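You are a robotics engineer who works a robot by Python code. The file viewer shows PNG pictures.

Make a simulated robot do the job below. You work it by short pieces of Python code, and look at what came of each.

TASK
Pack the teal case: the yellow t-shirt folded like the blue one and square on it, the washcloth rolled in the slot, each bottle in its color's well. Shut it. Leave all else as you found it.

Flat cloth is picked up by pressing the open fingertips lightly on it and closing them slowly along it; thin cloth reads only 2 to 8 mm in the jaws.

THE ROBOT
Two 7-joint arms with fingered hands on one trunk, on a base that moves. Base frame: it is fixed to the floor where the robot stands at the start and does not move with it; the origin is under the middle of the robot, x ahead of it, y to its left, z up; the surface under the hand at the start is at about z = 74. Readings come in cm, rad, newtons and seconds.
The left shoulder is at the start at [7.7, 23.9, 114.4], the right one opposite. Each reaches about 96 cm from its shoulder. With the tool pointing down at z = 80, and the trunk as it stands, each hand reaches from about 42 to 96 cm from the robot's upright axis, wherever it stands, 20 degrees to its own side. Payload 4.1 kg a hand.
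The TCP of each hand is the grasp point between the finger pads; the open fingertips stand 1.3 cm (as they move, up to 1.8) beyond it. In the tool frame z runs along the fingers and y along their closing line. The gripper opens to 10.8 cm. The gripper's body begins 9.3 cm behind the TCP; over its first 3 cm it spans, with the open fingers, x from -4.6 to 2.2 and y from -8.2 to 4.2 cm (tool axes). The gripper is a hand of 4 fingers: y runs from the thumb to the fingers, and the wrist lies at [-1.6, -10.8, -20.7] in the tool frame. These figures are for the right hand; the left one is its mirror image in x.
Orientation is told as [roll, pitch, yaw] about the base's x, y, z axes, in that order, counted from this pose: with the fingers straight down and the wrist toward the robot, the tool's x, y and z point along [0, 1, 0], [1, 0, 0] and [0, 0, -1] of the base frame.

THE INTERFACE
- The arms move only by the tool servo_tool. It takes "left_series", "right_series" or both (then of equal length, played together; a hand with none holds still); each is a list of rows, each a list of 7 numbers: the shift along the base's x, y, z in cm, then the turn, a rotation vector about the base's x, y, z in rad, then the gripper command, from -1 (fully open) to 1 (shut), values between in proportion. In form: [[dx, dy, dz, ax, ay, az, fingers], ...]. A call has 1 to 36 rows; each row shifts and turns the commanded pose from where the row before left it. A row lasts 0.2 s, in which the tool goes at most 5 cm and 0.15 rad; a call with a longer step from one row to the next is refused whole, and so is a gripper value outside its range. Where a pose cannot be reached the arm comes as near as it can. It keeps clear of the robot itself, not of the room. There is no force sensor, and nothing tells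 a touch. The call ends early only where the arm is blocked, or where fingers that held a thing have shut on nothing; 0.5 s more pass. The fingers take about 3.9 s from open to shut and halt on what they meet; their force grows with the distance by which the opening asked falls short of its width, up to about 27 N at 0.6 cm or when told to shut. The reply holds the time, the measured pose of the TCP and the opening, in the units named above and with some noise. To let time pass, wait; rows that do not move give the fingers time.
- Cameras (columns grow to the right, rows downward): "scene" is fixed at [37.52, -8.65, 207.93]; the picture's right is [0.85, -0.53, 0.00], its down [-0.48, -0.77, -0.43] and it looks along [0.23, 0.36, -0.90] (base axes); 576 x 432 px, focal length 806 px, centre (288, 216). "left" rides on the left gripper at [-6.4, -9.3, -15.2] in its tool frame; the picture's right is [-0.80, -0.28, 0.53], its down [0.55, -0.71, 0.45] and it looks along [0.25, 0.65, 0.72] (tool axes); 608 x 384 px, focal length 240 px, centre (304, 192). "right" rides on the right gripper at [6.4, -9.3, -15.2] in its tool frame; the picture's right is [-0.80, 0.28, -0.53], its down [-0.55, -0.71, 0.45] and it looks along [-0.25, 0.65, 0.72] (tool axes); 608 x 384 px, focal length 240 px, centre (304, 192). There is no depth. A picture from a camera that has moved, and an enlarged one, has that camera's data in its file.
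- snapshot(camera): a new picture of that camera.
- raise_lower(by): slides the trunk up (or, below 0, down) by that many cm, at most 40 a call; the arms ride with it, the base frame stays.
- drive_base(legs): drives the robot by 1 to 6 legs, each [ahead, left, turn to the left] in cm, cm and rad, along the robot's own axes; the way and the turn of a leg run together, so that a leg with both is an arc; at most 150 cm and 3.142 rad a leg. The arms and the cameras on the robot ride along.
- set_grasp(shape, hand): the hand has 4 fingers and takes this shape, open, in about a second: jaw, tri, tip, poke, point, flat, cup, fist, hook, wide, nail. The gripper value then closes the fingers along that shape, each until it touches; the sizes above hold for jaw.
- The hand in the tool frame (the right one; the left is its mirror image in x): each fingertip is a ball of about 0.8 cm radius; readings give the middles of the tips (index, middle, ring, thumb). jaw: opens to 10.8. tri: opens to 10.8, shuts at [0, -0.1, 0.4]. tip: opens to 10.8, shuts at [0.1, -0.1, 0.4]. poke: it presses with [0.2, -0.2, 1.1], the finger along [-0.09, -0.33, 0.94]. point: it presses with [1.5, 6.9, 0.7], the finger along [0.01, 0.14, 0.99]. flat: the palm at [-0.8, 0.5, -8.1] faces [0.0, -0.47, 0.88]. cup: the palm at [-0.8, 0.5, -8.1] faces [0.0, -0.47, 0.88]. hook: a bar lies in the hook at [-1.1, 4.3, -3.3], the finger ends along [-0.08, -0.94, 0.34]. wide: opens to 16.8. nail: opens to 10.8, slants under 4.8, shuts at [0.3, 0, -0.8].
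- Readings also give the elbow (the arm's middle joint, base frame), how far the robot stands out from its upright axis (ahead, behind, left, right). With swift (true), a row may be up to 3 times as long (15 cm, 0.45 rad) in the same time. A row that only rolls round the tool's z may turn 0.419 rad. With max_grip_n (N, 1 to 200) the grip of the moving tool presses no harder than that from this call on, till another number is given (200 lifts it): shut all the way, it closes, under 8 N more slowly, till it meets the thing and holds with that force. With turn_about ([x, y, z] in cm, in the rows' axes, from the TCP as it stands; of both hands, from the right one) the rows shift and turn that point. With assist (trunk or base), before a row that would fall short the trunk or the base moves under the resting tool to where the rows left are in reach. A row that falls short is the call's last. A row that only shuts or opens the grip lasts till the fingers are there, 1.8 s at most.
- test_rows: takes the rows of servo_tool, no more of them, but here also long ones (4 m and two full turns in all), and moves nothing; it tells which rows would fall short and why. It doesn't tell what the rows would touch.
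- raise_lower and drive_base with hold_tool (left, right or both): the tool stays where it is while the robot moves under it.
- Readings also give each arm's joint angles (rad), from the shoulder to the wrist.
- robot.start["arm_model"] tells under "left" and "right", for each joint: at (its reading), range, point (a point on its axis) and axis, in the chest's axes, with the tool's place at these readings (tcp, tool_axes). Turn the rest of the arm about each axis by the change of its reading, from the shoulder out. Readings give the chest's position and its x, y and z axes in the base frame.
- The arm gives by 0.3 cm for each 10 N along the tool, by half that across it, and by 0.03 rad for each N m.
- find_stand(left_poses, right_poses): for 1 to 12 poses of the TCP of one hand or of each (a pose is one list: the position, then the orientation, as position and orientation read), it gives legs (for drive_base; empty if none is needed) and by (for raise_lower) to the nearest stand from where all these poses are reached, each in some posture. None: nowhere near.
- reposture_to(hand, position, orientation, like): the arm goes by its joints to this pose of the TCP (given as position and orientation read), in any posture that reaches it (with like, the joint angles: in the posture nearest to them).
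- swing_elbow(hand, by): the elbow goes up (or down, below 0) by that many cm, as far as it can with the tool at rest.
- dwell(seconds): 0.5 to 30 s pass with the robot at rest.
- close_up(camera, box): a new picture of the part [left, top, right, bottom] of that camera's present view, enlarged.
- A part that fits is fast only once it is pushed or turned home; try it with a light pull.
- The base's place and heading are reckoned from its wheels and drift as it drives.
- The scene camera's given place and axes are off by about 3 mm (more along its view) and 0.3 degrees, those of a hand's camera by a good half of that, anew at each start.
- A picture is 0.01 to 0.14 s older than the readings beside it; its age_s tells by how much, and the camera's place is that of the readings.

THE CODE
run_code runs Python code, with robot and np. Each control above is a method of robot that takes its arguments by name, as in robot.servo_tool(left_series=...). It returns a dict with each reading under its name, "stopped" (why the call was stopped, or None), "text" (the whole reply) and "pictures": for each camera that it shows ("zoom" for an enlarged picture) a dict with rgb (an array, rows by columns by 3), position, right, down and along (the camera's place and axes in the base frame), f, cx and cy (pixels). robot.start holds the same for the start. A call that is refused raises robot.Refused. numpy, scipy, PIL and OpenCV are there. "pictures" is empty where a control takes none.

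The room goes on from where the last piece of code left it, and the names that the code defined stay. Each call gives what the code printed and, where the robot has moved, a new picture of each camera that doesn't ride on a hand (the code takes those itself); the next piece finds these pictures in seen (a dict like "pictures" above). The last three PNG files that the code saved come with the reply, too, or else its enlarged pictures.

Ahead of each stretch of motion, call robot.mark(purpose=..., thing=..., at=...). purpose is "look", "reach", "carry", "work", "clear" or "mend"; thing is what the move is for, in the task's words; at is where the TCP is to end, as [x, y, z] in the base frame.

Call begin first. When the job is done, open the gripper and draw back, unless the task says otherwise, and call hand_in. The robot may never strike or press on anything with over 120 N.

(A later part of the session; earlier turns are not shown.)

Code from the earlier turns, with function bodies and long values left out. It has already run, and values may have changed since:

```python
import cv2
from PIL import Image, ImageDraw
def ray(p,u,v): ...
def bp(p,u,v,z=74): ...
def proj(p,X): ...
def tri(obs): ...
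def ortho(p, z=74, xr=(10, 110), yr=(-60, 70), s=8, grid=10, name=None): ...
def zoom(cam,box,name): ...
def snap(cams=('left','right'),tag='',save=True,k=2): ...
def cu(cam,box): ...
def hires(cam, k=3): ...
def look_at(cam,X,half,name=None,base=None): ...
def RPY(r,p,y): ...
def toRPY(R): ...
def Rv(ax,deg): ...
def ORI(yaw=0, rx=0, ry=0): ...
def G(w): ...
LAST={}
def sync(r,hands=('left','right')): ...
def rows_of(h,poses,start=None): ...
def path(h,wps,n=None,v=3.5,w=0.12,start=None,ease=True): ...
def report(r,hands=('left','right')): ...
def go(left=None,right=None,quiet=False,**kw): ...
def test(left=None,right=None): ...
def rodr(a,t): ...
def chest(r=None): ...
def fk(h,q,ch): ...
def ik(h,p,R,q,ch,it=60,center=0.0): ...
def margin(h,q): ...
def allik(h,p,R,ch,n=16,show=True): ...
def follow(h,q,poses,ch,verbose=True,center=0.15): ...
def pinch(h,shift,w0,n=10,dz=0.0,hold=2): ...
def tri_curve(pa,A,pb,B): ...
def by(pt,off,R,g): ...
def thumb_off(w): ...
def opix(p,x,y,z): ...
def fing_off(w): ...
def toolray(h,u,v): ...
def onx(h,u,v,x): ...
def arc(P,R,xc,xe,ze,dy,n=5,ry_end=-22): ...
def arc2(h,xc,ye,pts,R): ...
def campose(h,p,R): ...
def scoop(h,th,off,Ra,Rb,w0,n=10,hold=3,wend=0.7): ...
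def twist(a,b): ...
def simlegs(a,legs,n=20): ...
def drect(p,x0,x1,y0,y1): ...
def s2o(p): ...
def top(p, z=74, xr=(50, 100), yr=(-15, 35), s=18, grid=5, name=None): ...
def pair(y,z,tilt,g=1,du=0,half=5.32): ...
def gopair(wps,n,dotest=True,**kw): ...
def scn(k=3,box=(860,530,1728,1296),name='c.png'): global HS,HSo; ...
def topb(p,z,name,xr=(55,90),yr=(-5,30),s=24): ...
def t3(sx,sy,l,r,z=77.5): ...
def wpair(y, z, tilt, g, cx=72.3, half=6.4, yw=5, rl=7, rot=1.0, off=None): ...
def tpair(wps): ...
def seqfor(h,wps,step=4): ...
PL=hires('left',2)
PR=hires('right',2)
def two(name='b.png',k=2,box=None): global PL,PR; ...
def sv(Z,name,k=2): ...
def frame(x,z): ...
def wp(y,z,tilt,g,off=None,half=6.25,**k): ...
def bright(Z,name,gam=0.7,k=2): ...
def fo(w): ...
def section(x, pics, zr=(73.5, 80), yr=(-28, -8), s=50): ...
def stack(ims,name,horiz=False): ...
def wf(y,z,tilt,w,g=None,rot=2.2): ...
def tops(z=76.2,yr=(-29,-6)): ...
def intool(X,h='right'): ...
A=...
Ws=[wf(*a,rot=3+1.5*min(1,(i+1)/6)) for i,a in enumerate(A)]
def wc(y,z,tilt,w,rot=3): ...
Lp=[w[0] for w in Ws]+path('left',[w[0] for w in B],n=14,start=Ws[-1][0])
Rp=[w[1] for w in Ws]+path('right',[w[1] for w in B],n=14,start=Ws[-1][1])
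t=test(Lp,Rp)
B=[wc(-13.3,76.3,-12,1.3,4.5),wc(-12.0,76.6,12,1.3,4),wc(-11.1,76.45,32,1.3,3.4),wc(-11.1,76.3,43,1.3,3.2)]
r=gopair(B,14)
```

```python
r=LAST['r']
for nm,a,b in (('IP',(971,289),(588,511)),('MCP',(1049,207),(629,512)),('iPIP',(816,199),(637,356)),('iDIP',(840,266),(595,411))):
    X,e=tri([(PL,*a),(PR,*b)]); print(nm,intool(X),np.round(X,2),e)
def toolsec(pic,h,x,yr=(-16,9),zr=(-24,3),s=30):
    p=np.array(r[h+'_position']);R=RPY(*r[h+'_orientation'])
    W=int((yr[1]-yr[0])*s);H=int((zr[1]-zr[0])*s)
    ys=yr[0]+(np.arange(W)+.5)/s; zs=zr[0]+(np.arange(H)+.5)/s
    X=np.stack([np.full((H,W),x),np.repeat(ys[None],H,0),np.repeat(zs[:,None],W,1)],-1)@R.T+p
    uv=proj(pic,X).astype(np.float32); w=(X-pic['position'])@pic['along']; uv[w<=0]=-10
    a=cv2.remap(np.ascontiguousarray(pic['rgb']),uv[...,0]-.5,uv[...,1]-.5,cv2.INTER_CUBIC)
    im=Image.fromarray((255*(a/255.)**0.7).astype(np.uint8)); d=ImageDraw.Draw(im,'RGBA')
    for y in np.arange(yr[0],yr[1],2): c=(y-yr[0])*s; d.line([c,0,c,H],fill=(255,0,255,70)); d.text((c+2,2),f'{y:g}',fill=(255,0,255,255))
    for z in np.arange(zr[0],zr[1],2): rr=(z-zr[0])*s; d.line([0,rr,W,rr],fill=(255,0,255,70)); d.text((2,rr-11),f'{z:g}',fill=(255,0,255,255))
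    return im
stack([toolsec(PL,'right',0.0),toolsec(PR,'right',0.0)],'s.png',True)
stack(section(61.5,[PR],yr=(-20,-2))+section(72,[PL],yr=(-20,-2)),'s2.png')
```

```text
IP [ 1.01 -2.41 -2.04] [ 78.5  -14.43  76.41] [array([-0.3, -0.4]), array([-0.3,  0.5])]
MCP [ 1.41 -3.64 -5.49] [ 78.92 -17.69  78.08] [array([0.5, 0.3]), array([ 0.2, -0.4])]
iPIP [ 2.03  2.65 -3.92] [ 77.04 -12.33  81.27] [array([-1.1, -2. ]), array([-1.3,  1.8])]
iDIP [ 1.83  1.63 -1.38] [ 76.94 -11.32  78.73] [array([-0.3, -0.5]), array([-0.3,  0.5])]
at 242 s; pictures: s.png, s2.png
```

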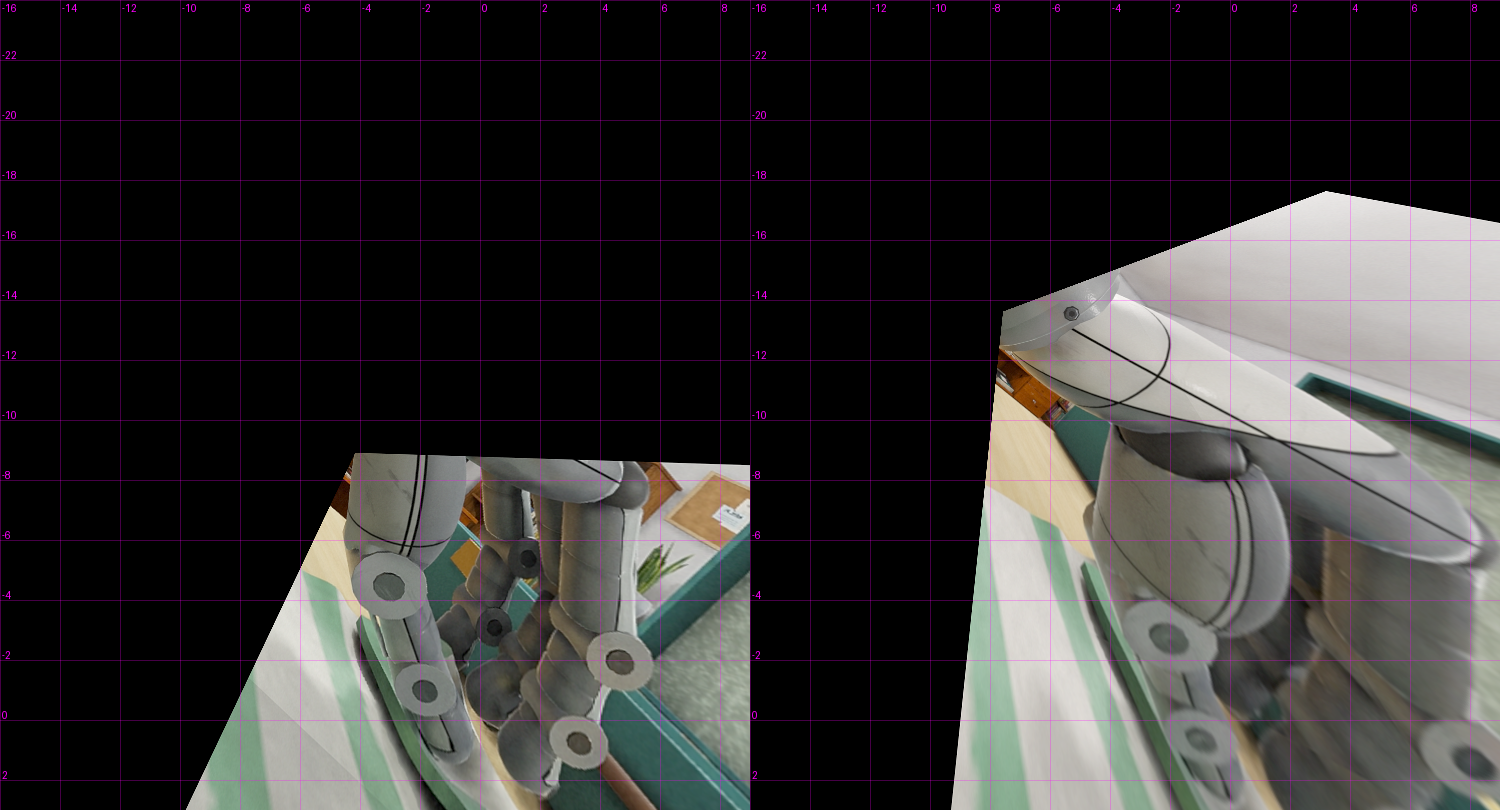

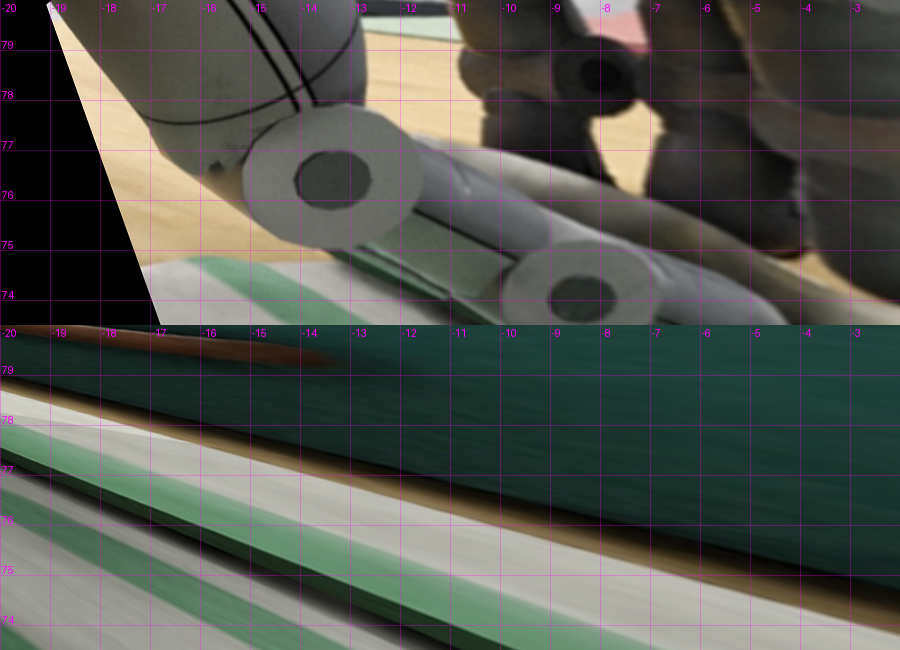

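```python
def to(w): return np.array([0,-(max(w,0.3)/2+0.75),0.3])
def wt(y,z,tilt,w,g=None,rot=1.2,cx=72.2,half=6.55,yw=7,rl=8): return wpair(y,z,tilt,G(w) if g is None else g,cx=cx,rot=rot,off=to(w),half=half,yw=yw,rl=rl)
S=[(-12.2,75.75,41,1.5,2.9),(-12.35,75.95,36,2.05,2.4),(-12.5,76.0,29,2.6,1.9),(-12.62,75.95,22,3.1,1.5),(-12.7,75.85,15,3.3,1.2),(-12.7,75.7,8,3.3,1.2),(-12.7,75.55,2,3.3,1.2),(-12.7,75.45,-1,3.3,1.2),
   (-12.7,75.45,-1,2.9,1.2),(-12.7,75.45,2,2.5,1.2),(-12.7,75.45,7,2.1,1.2),(-12.7,75.45,12,1.7,1.2),(-12.7,75.45,17,1.3,1.2),(-12.7,75.45,22,0.9,1.2),(-12.7,75.48,26,0.5,1.2),(-12.7,75.5,28,0.0,1.2),(-12.7,75.5,28,0.0,1.2)]
Ws=[wt(y,z,t,w,rot=ro) for y,z,t,w,ro in S]
for w_ in Ws[::2]:
    p,R,g=w_[1]; ww=(1-g)*5.4; print(np.round(p,2),'fing',np.round(p+R@fo(ww),2))
robot.mark(purpose='mend',thing='washcloth',at=[float(v) for v in Ws[-1][0][0]])
t=test([w[0] for w in Ws],[w[1] for w in Ws])
if 'every row' in t['text']:
    r=go([w[0] for w in Ws],[w[1] for w in Ws],max_grip_n=12); two()
```

```text
[ 78.56 -10.96  76.97] fing [78.24 -9.56 77.69]
[ 78.49 -10.67  77.28] fing [78.11 -8.68 77.95]
[ 78.45 -10.35  76.79] fing [78.05 -7.92 77.06]
[ 78.45 -10.2   75.97] fing [78.05 -7.76 75.68]
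[ 78.48 -10.38  75.75] fing [78.1  -8.16 75.33]
[ 78.54 -10.83  75.99] fing [78.22 -8.97 75.84]
[ 78.6  -11.33  76.16] fing [78.33 -9.85 76.21]
[ 78.65 -11.81  76.2 ] fing [ 78.44 -10.66  76.32]
[ 78.67 -11.92  76.2 ] fing [ 78.45 -10.78  76.36]
every row is in reach
left fingertips at the last pose, as now bent (base frame): [[66.6, -11.2, 76.3], [64.8, -10.9, 76.3], [62.9, -11.2, 76.2], [65.5, -13.1, 75.4]]
right fingertips at the last pose, as now bent (base frame): [[77.6, -11.1, 76.3], [79.4, -10.7, 76.2], [81.2, -10.9, 76.1], [78.8, -12.8, 75.3]]
left pos [ 65.64 -12.2   76.31] err [-0.06 -0.01  0.11] roterr [ 0.002  0.003 -0.002] w 0.0 elbow [34.1, -52.3, 86.8]
   q [0.599, 0.494, -1.045, 1.689, -0.305, -0.929, 1.339]
   tips tool [[-0.92, 0.34, 0.53], [0.98, 0.56, 0.7], [2.78, 0.13, 0.04], [-0.1, -0.84, 0.57]]
   tips base [[66.65, -11.8, 76.07], [64.82, -11.23, 75.91], [62.92, -11.64, 76.17], [65.72, -12.68, 75.41]]
right pos [ 78.66 -11.97  76.18] err [-0.01 -0.05 -0.02] roterr [-0.002 -0.002  0.   ] w 0.77 elbow [112.6, -49.7, 87.2]
   q [0.543, 0.592, -1.012, 1.756, -0.318, -0.955, 1.381]
   tips tool [[0.81, 0.76, 0.28], [-1.04, 0.72, 0.35], [-2.73, 0.72, -0.02], [0.23, -0.14, 0.09]]
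   tips base [[77.72, -11.34, 76.35], [79.53, -10.98, 76.15], [81.24, -10.83, 76.37], [78.44, -12.09, 76.05]]
t 245.9 stopped None chest [73.29, -80.6, 114.25]
at 246 s; pictures: scene, l.png, r.png
```

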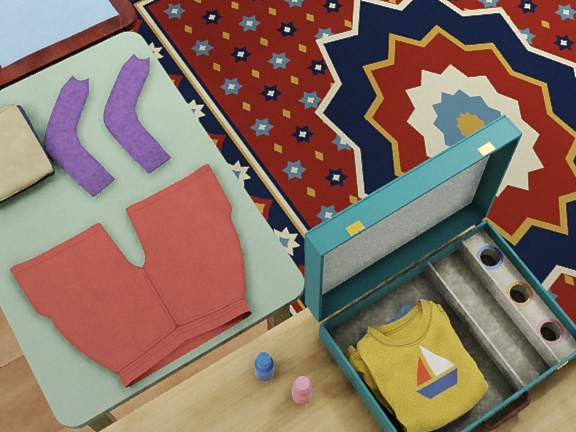

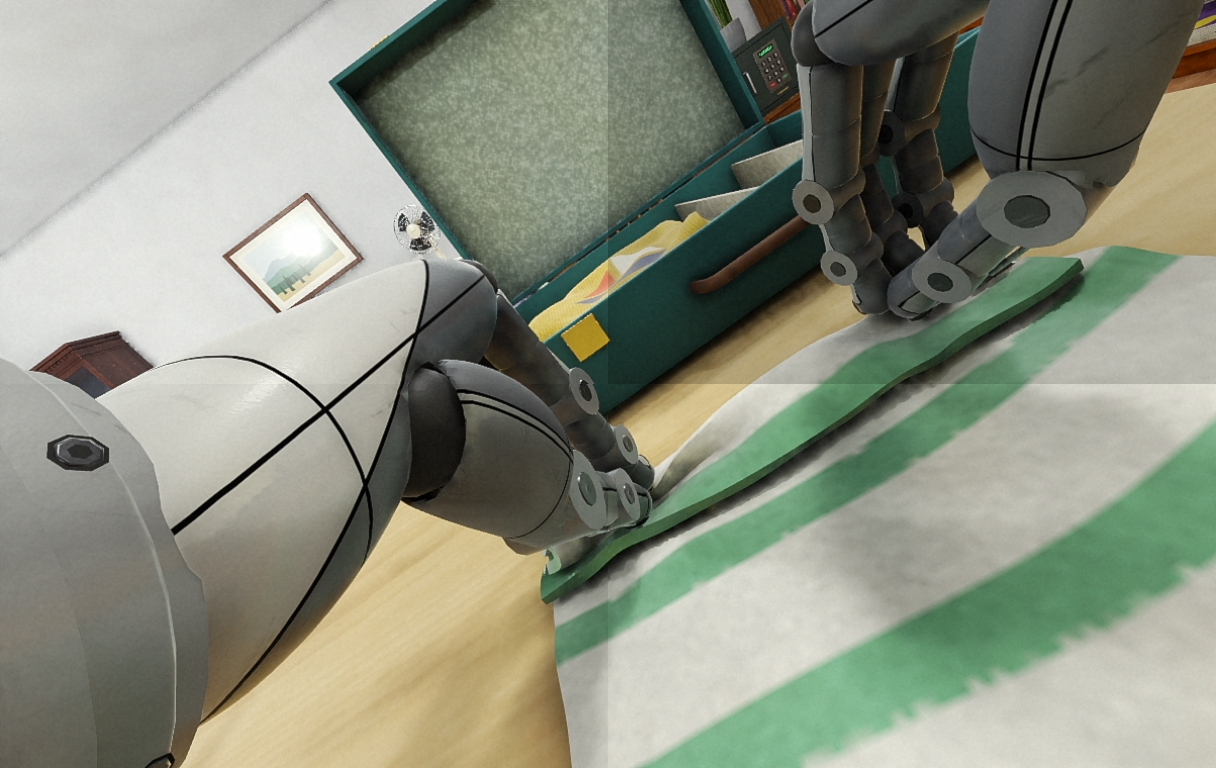

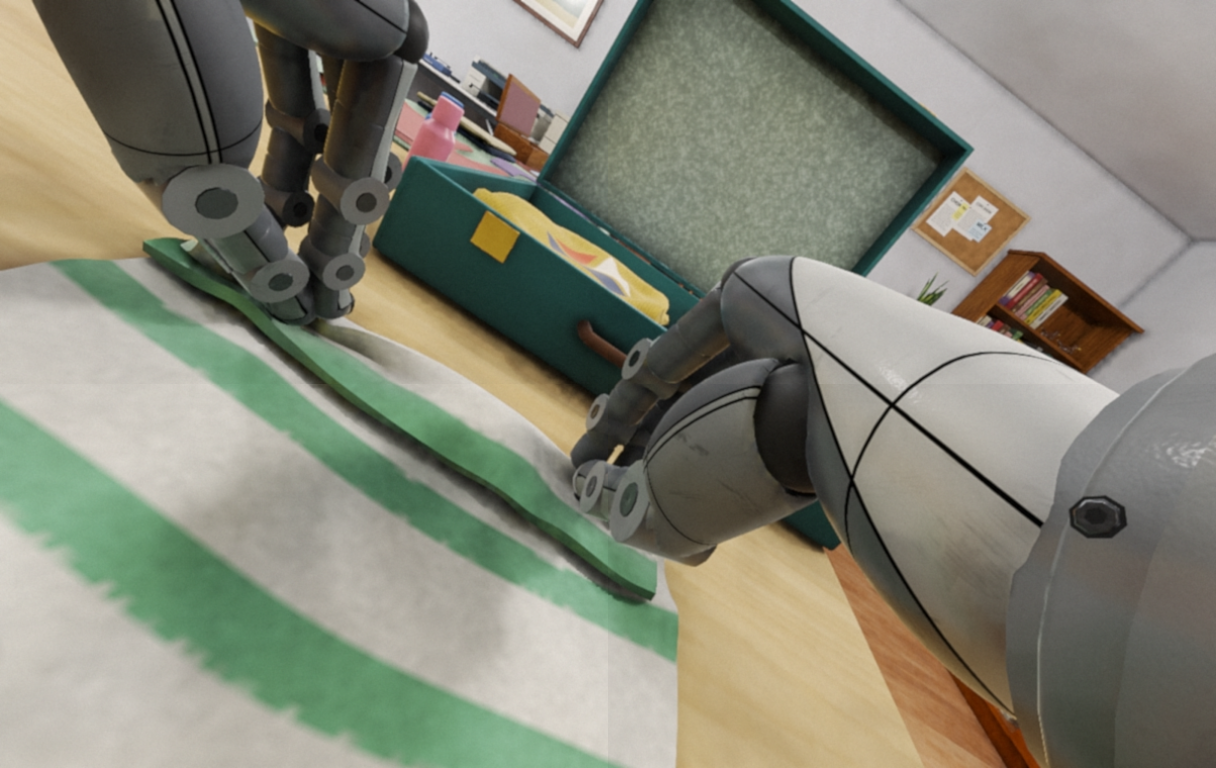

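```python
stack([top(PL,74.45,(58,86),(-28,-4),s=24,grid=2),top(PR,74.45,(58,86),(-28,-4),s=24,grid=2)],'t.png',True)
ZL=cu('left',[250,110,560,306]); ZR=cu('right',[60,110,350,305])
bright(ZL,'l.png'); bright(ZR,'r.png')
print(tri([(PL,543,603),(PR,143,250)]),tri([(PL,1083,272),(PR,652,600)]))
```

```text
(array([ 61.13158141, -14.06437972,  74.85279832]), [array([0.5, 0.9]), array([ 0.9, -0.8])]) (array([ 81.90931579, -14.97704084,  75.19373865]), [array([-1.4, -1.2]), array([-0.9,  1.4])])
at 246 s; pictures: t.png, l.png, r.png
```

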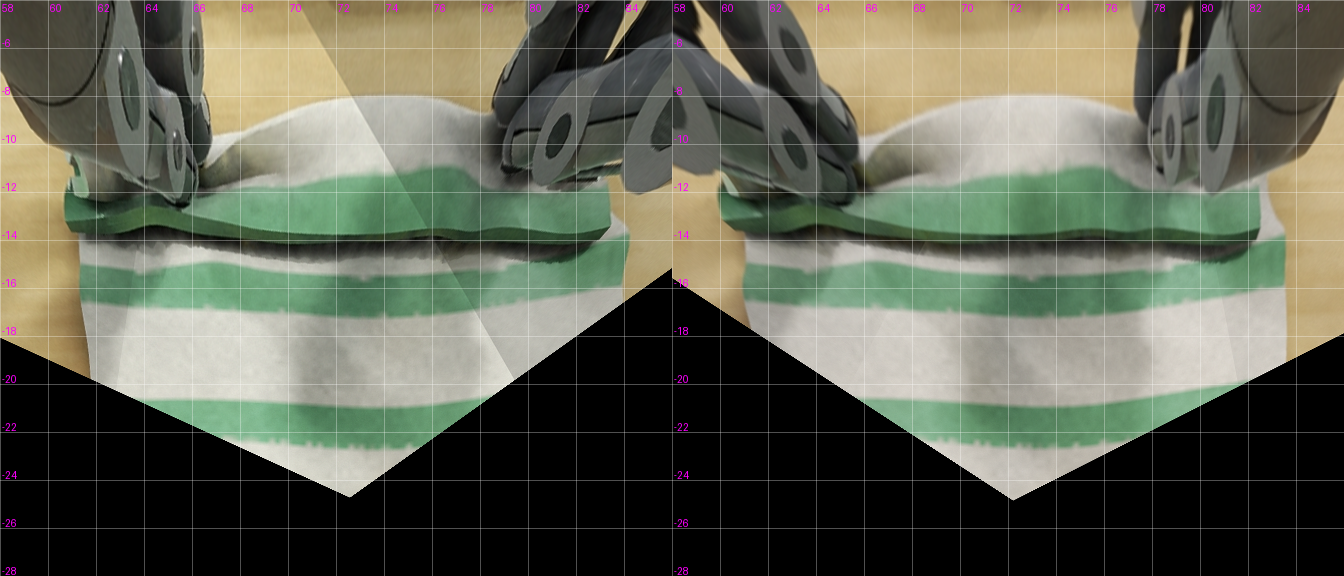

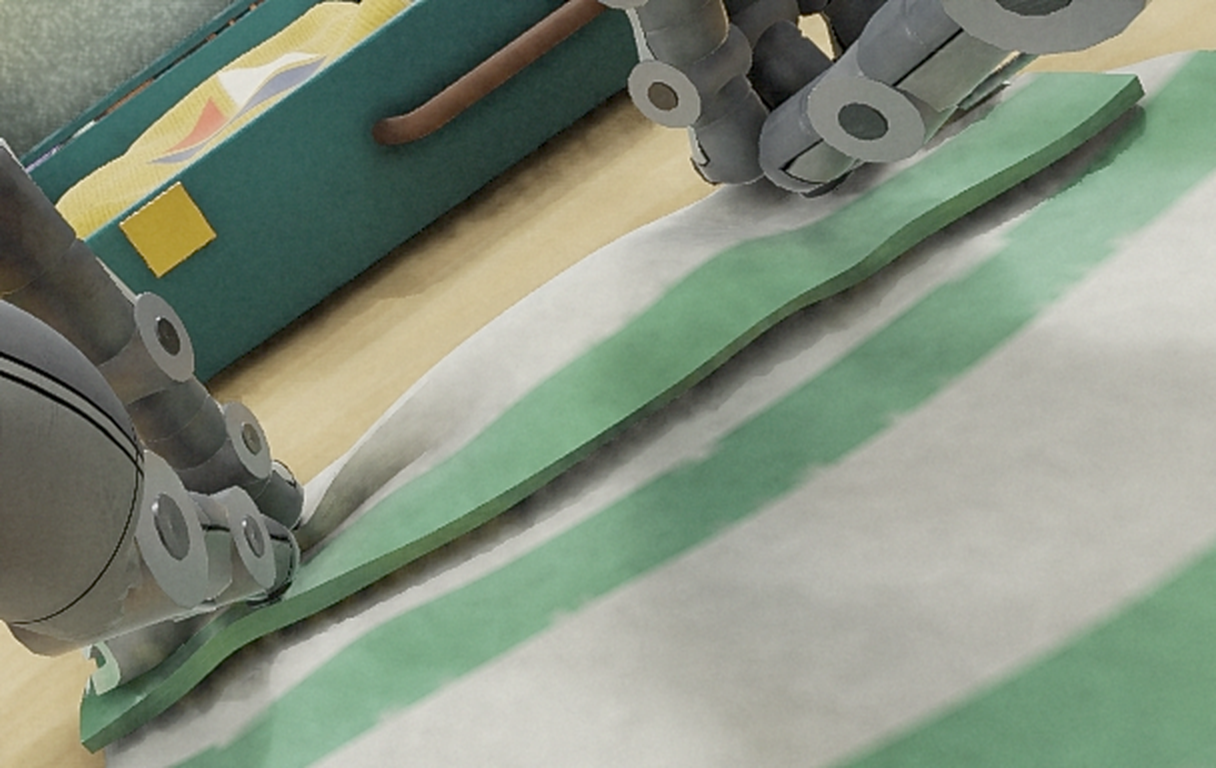

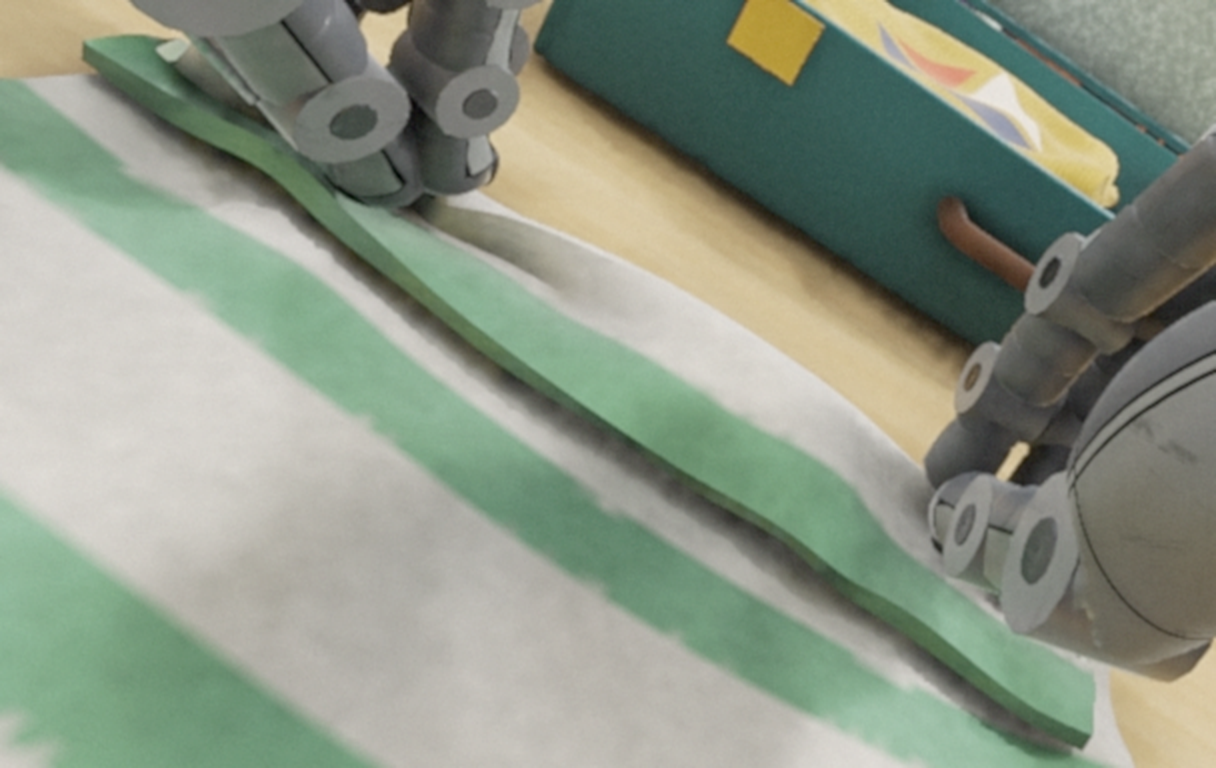

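```python
S=[(-12.7,75.95,27,0.5,1.0),(-12.9,76.25,24,1.05,0.5),(-13.2,76.35,20,1.6,0),(-13.5,76.35,16,2.15,-0.6),(-13.65,76.3,13,2.7,-1.2),(-13.72,76.15,10,3.25,-1.5),(-13.72,75.95,6,3.7,-1.5),(-13.72,75.65,3,3.7,-1.5),(-13.72,75.35,1,3.7,-1.5),(-13.72,75.15,0.5,3.7,-1.5)]
Ws=[wt(y,z,t,w,rot=ro) for y,z,t,w,ro in S]
robot.mark(purpose='mend',thing='washcloth',at=[float(v) for v in Ws[-1][0][0]])
r=go([w[0] for w in Ws],[w[1] for w in Ws]); two(); tops(75.0,(-28,-4))
```

```text
left pos [ 65.96 -10.9   75.76] err [-0.03  0.08  0.25] roterr [-0.002 -0.     0.   ] w 3.92 elbow [34.8, -44.8, 94.3]
   q [0.864, 0.525, -1.068, 1.628, 0.49, -1.1, 1.1]
   tips tool [[-0.86, 2.56, 0.41], [0.99, 2.56, 0.42], [2.73, 2.64, -0.02], [0.26, -2.58, 0.17]]
   tips base [[67.23, -8.49, 75.53], [65.42, -8.22, 75.27], [63.67, -7.88, 75.47], [65.35, -13.41, 75.49]]
right pos [ 78.5  -11.32  75.73] err [-0.04 -0.01  0.22] roterr [ 0.     0.    -0.001] w 3.82 elbow [111.0, -43.0, 92.9]
   q [0.766, 0.606, -0.998, 1.735, 0.407, -1.197, 1.21]
   tips tool [[0.77, 2.59, 0.29], [-0.96, 2.55, 0.38], [-2.77, 2.59, 0.02], [-0.22, -2.6, 0.18]]
   tips base [[77.46, -8.81, 75.62], [79.15, -8.68, 75.29], [80.98, -8.47, 75.4], [78.94, -13.88, 75.45]]
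t 248.6 stopped None chest [73.31, -80.57, 114.21]
at 249 s; pictures: scene, l.png, r.png, t2.png
```

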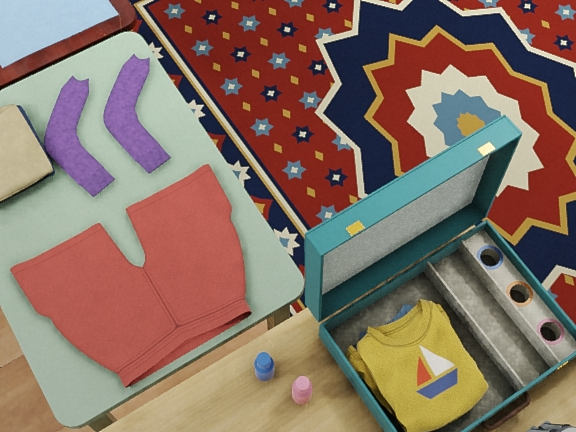

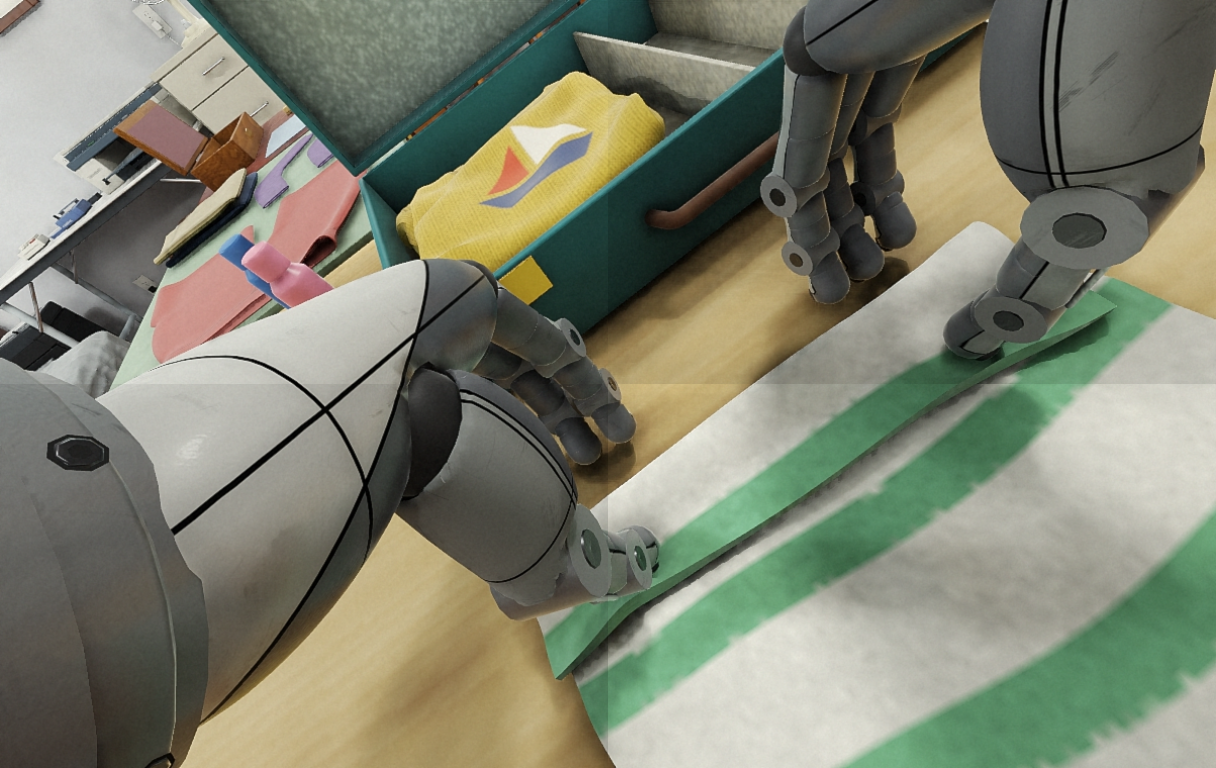

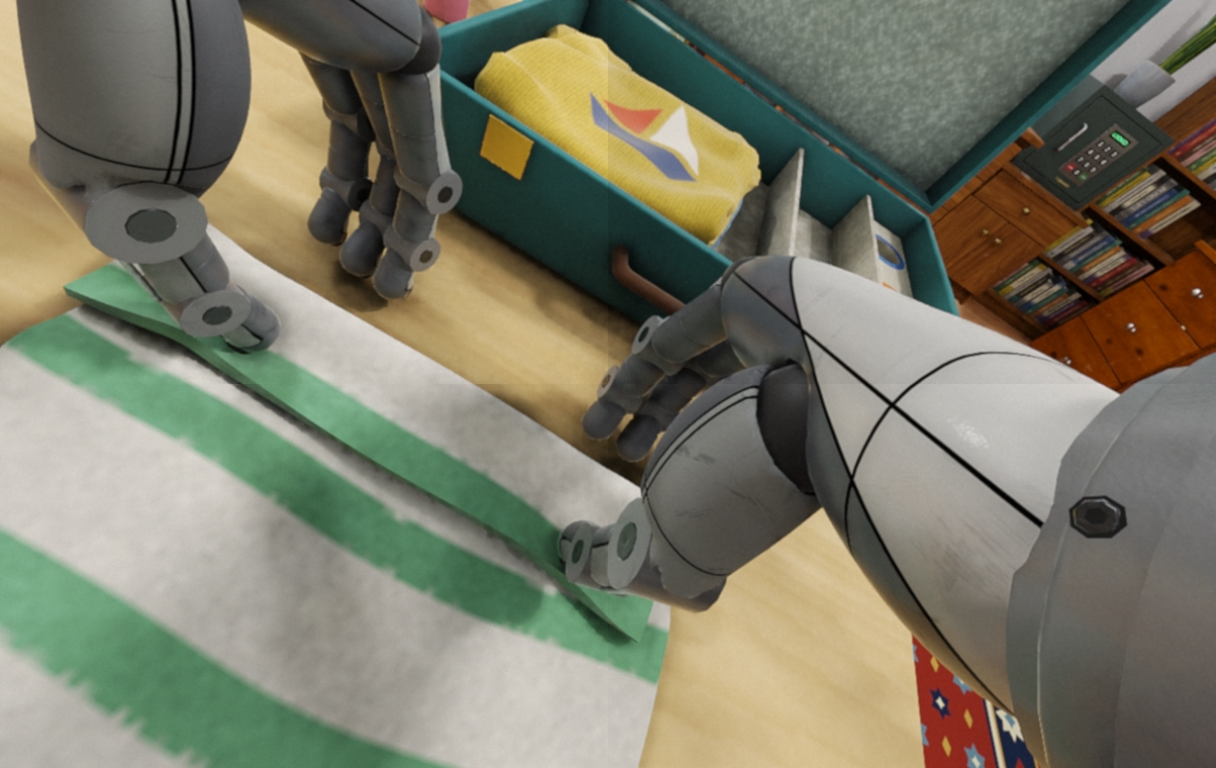

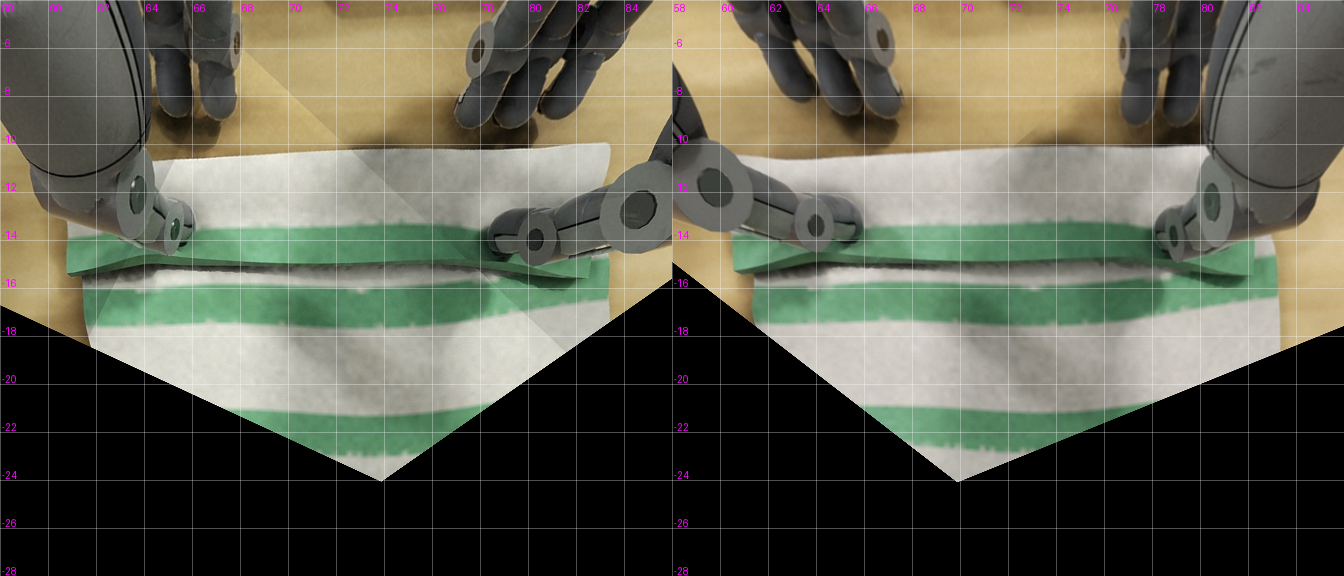

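```python
def wp(y,z,tilt,g,off=None,half=6.3,rot=2.5,cx=72.5,**k): return wpair(y,z,tilt,g,cx=cx,rot=rot,off=off,half=half,yw=7,rl=8,**k)
robot.mark(purpose='mend',thing='washcloth',at=[66.2,-22.6,75.35])
r=gopair([wp(-11.6,78.3,0,G(3.9),rot=-1,cx=72.25),wp(-16.5,79.8,0,G(4.4),rot=1),wp(-22.3,78.3,0,G(4.8))],8)
two(); tops(74.45,(-30,-8))
```

```text
left pos [ 66.12 -22.59  78.26] err [-0.09 -0.02 -0.04] roterr [ 0.004 -0.005 -0.002] w 4.64 elbow [31.0, -49.0, 92.0]
   q [0.735, 0.611, -1.091, 2.054, 0.335, -1.386, 1.321]
   tips tool [[-0.85, 3.07, 0.42], [1.03, 3.09, 0.41], [2.75, 3.23, 0.03], [0.33, -3.2, 0.23]]
   tips base [[67.26, -19.59, 78.03], [65.41, -19.42, 77.77], [63.67, -19.15, 77.91], [65.58, -25.75, 77.92]]
right pos [ 78.8  -22.07  78.26] err [ 0.01 -0.04 -0.04] roterr [ 0.003 -0.005 -0.006] w 4.66 elbow [115.2, -46.6, 92.0]
   q [0.656, 0.702, -1.018, 2.112, 0.342, -1.379, 1.281]
   tips tool [[0.87, 3.16, 0.34], [-0.99, 3.2, 0.44], [-2.77, 3.23, 0.02], [-0.31, -3.21, 0.31]]
   tips base [[77.4, -19.09, 78.1], [79.2, -18.75, 77.75], [81.0, -18.44, 77.93], [79.57, -25.19, 77.85]]
t 250.7 stopped None chest [73.3, -80.56, 114.29]
at 251 s; pictures: scene, l.png, r.png, t2.png
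```

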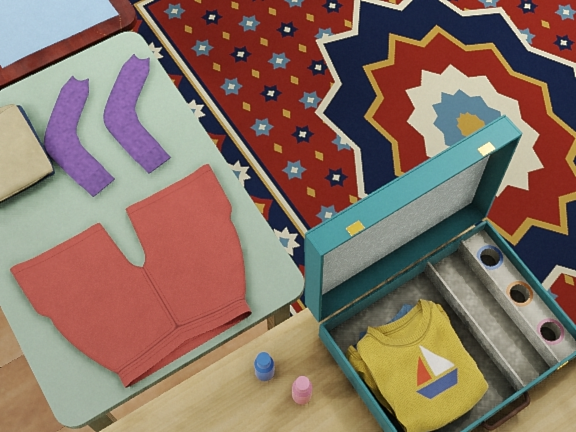

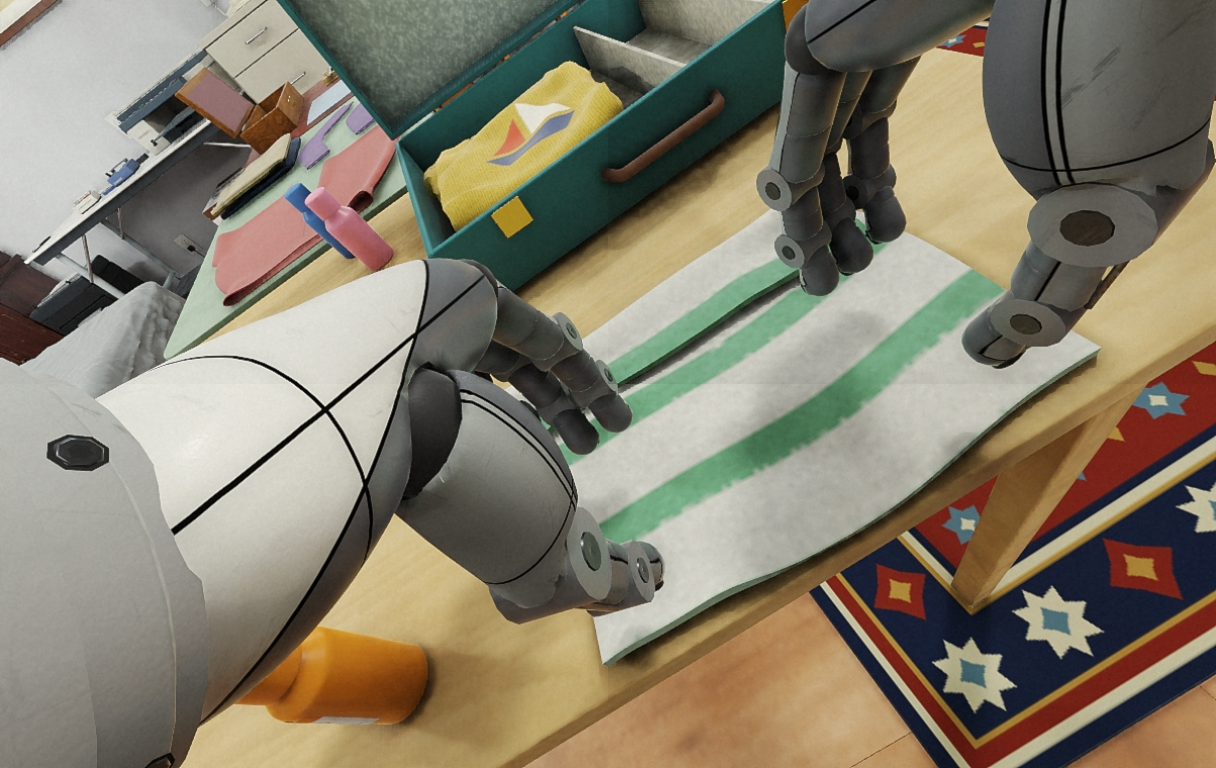

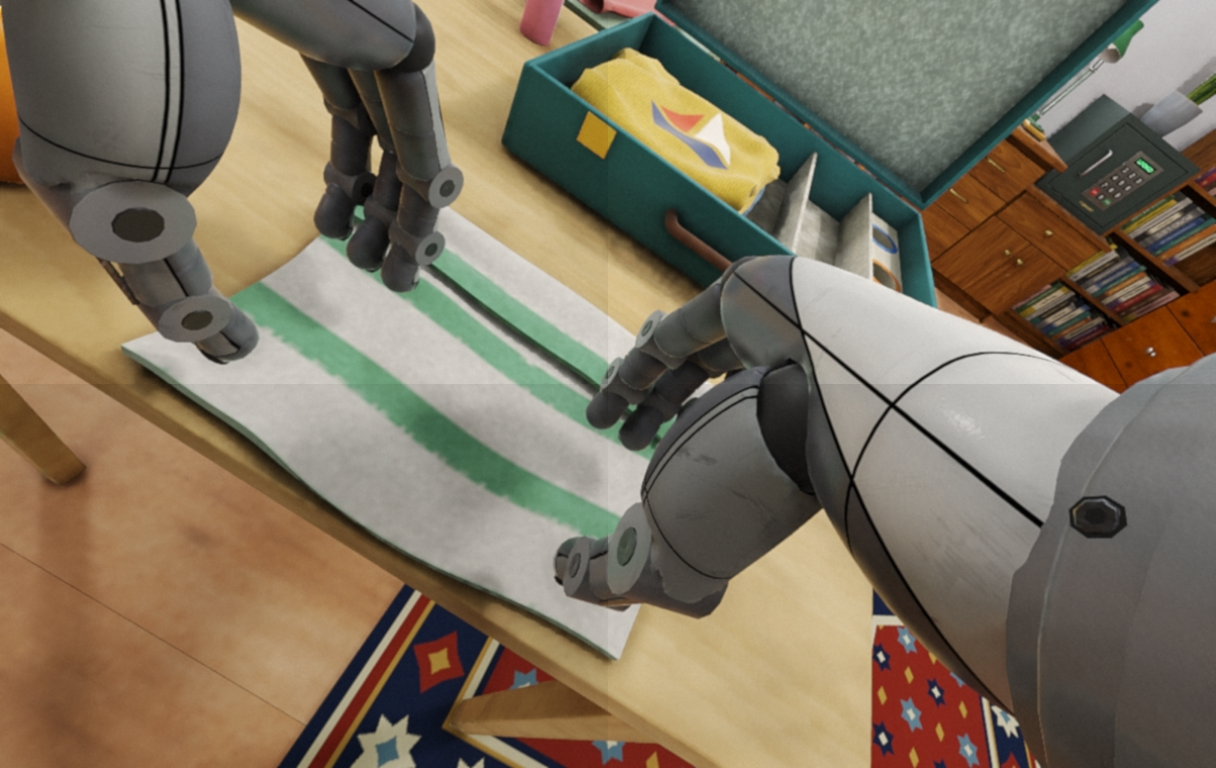

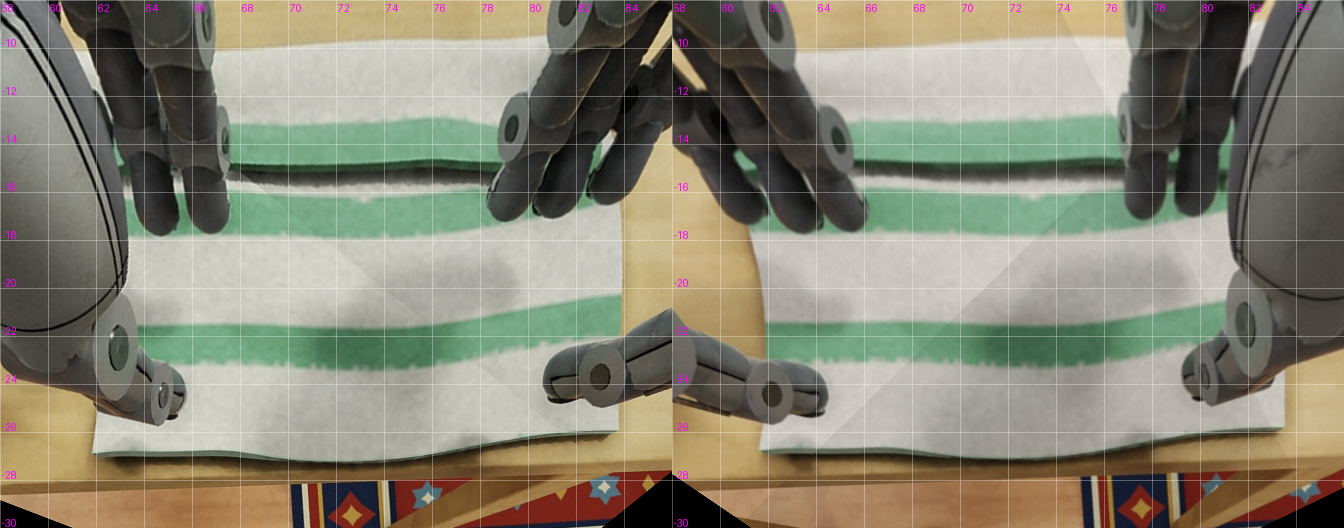

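```python
def wp(y,z,tilt,g,off=None,half=6.3,rot=2.2,cx=72.7,**k): return wpair(y,z,tilt,g,cx=cx,rot=rot,off=off,half=half,yw=7,rl=8,**k)
robot.mark(purpose='work',thing='washcloth',at=[66.4,-22.9,75.3])
E=wp(-22.78,75.3,0,G(4.8))
Lp=path('left',[E[0]],n=4); Rp=path('right',[E[1]],n=4)
for i in range(1,12):
    e=wp(-22.78,75.3,0,G(4.8*(1-i/11))); Lp.append(e[0]); Rp.append(e[1])
Lp+=[Lp[-1]]*2; Rp+=[Rp[-1]]*2
Lp.insert(4,Lp[3]); Rp.insert(4,Rp[3])
r=go(Lp,Rp,max_grip_n=12); two()
```

```text
left pos [ 66.44 -22.95  75.54] err [0.04 0.07 0.24] roterr [ 0.006  0.    -0.001] w 1.4 elbow [31.4, -49.9, 90.6]
   q [0.698, 0.592, -1.117, 2.009, 0.283, -1.34, 1.316]
   tips tool [[-0.85, 1.14, 0.37], [0.98, 1.41, 0.3], [2.71, 1.12, 0.01], [-0.18, -0.63, 0.01]]
   tips base [[67.43, -21.88, 75.32], [65.63, -21.46, 75.14], [63.86, -21.6, 75.18], [66.57, -23.59, 75.54]]
right pos [ 78.96 -22.55  75.49] err [-0.04 -0.01  0.19] roterr [ 0.005 -0.005  0.003] w 1.33 elbow [115.2, -47.9, 90.6]
   q [0.611, 0.689, -1.038, 2.075, 0.284, -1.326, 1.276]
   tips tool [[0.76, 1.3, 0.33], [-1.02, 1.41, 0.3], [-2.67, 1.06, 0.09], [0.21, -0.49, 0.1]]
   tips base [[77.96, -21.39, 75.29], [79.69, -20.99, 75.09], [81.39, -21.07, 75.07], [78.82, -23.07, 75.41]]
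t 255.1 stopped None chest [73.31, -80.63, 114.29]
at 255 s; pictures: scene, l.png, r.png
```

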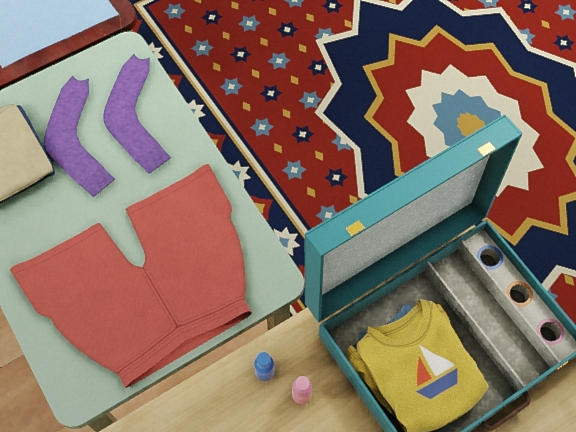

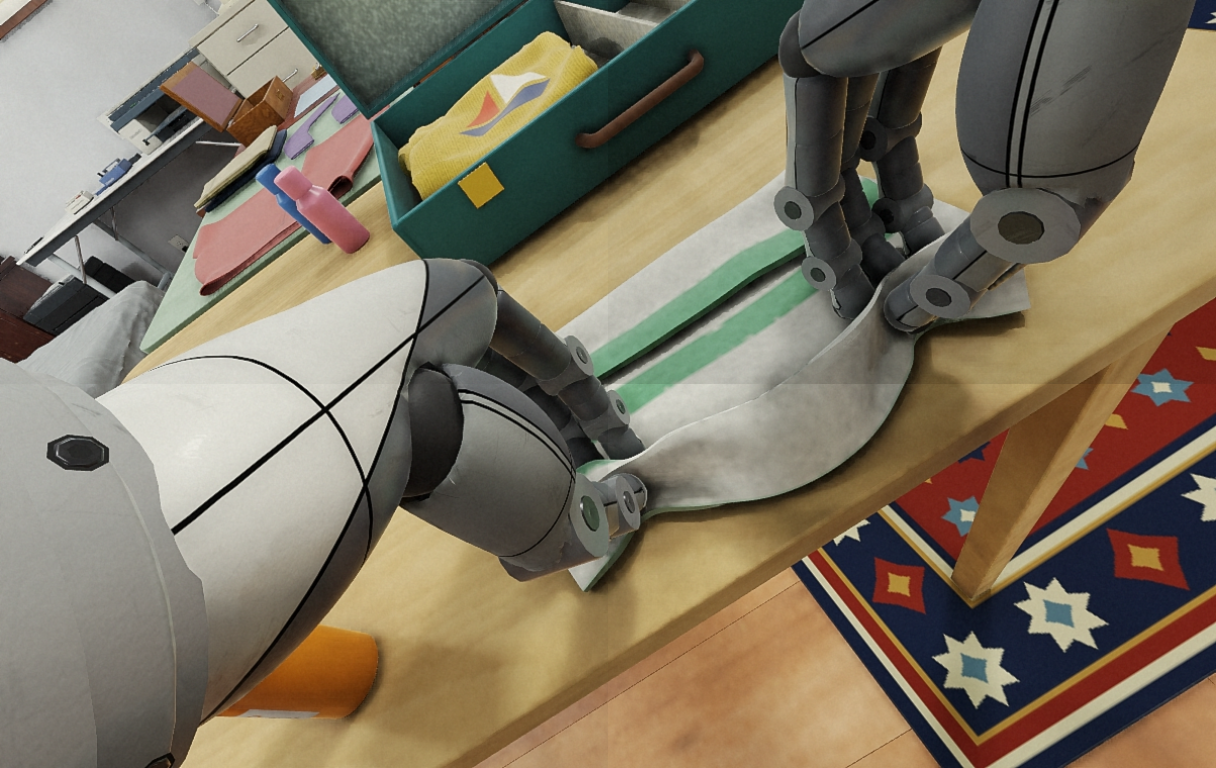

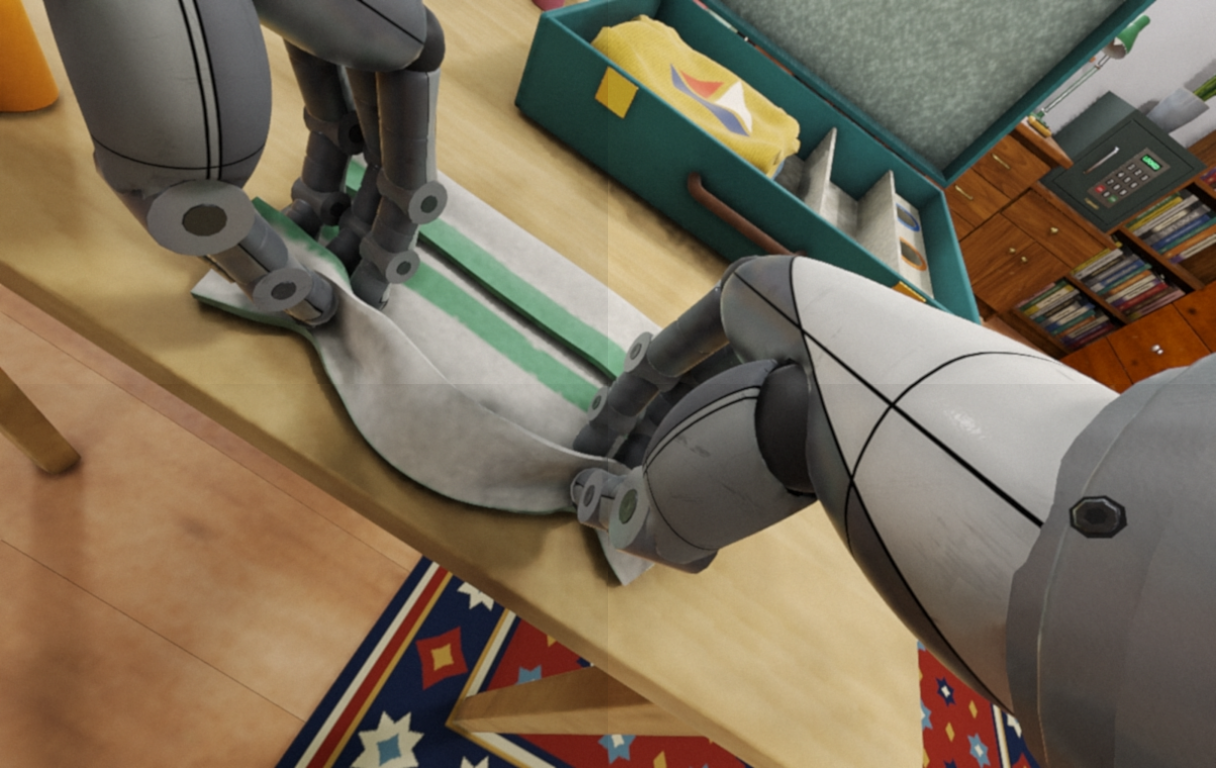

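```python
robot.mark(purpose='work',thing='washcloth',at=[66.4,-25,94])
r=gopair([wp(-22.9,79,0,1.,half=6.25),wp(-23.8,87,0,1.,half=6.22),wp(-25.0,94.3,0,1.,half=6.22)],12)
PL=robot.snapshot(camera='left')['pictures']['left']; PR=robot.snapshot(camera='right')['pictures']['right']
sv(PL,'l.png'); sv(PR,'r.png')
```

```text
left pos [ 66.39 -25.24  94.29] err [-0.09 -0.   -0.01] roterr [-0.001  0.001  0.002] w 1.04 elbow [31.4, -43.6, 99.3]
   q [0.949, 0.642, -0.901, 2.307, 0.648, -1.733, 1.382]
   tips tool [[-0.77, 1.18, 0.38], [0.98, 1.34, 0.42], [2.64, 0.8, -0.03], [-0.22, -0.6, 0.03]]
   tips base [[67.3, -24.13, 94.04], [65.59, -23.82, 93.76], [63.84, -24.23, 93.97], [66.56, -25.86, 94.28]]
right pos [ 78.94 -24.81  94.32] err [ 0.02 -0.05  0.02] roterr [ 0.001 -0.005  0.001] w 1.01 elbow [115.1, -41.2, 99.4]
   q [0.876, 0.759, -0.833, 2.379, 0.67, -1.719, 1.361]
   tips tool [[0.97, 1.26, 0.34], [-0.99, 1.25, 0.43], [-2.68, 0.84, -0.03], [0.21, -0.49, 0.1]]
   tips base [[77.74, -23.72, 94.13], [79.65, -23.42, 93.78], [81.43, -23.55, 94.01], [78.8, -25.33, 94.24]]
t 258.0 stopped None chest [73.31, -80.53, 114.28]
at 258 s; pictures: scene, l.png, r.png
```

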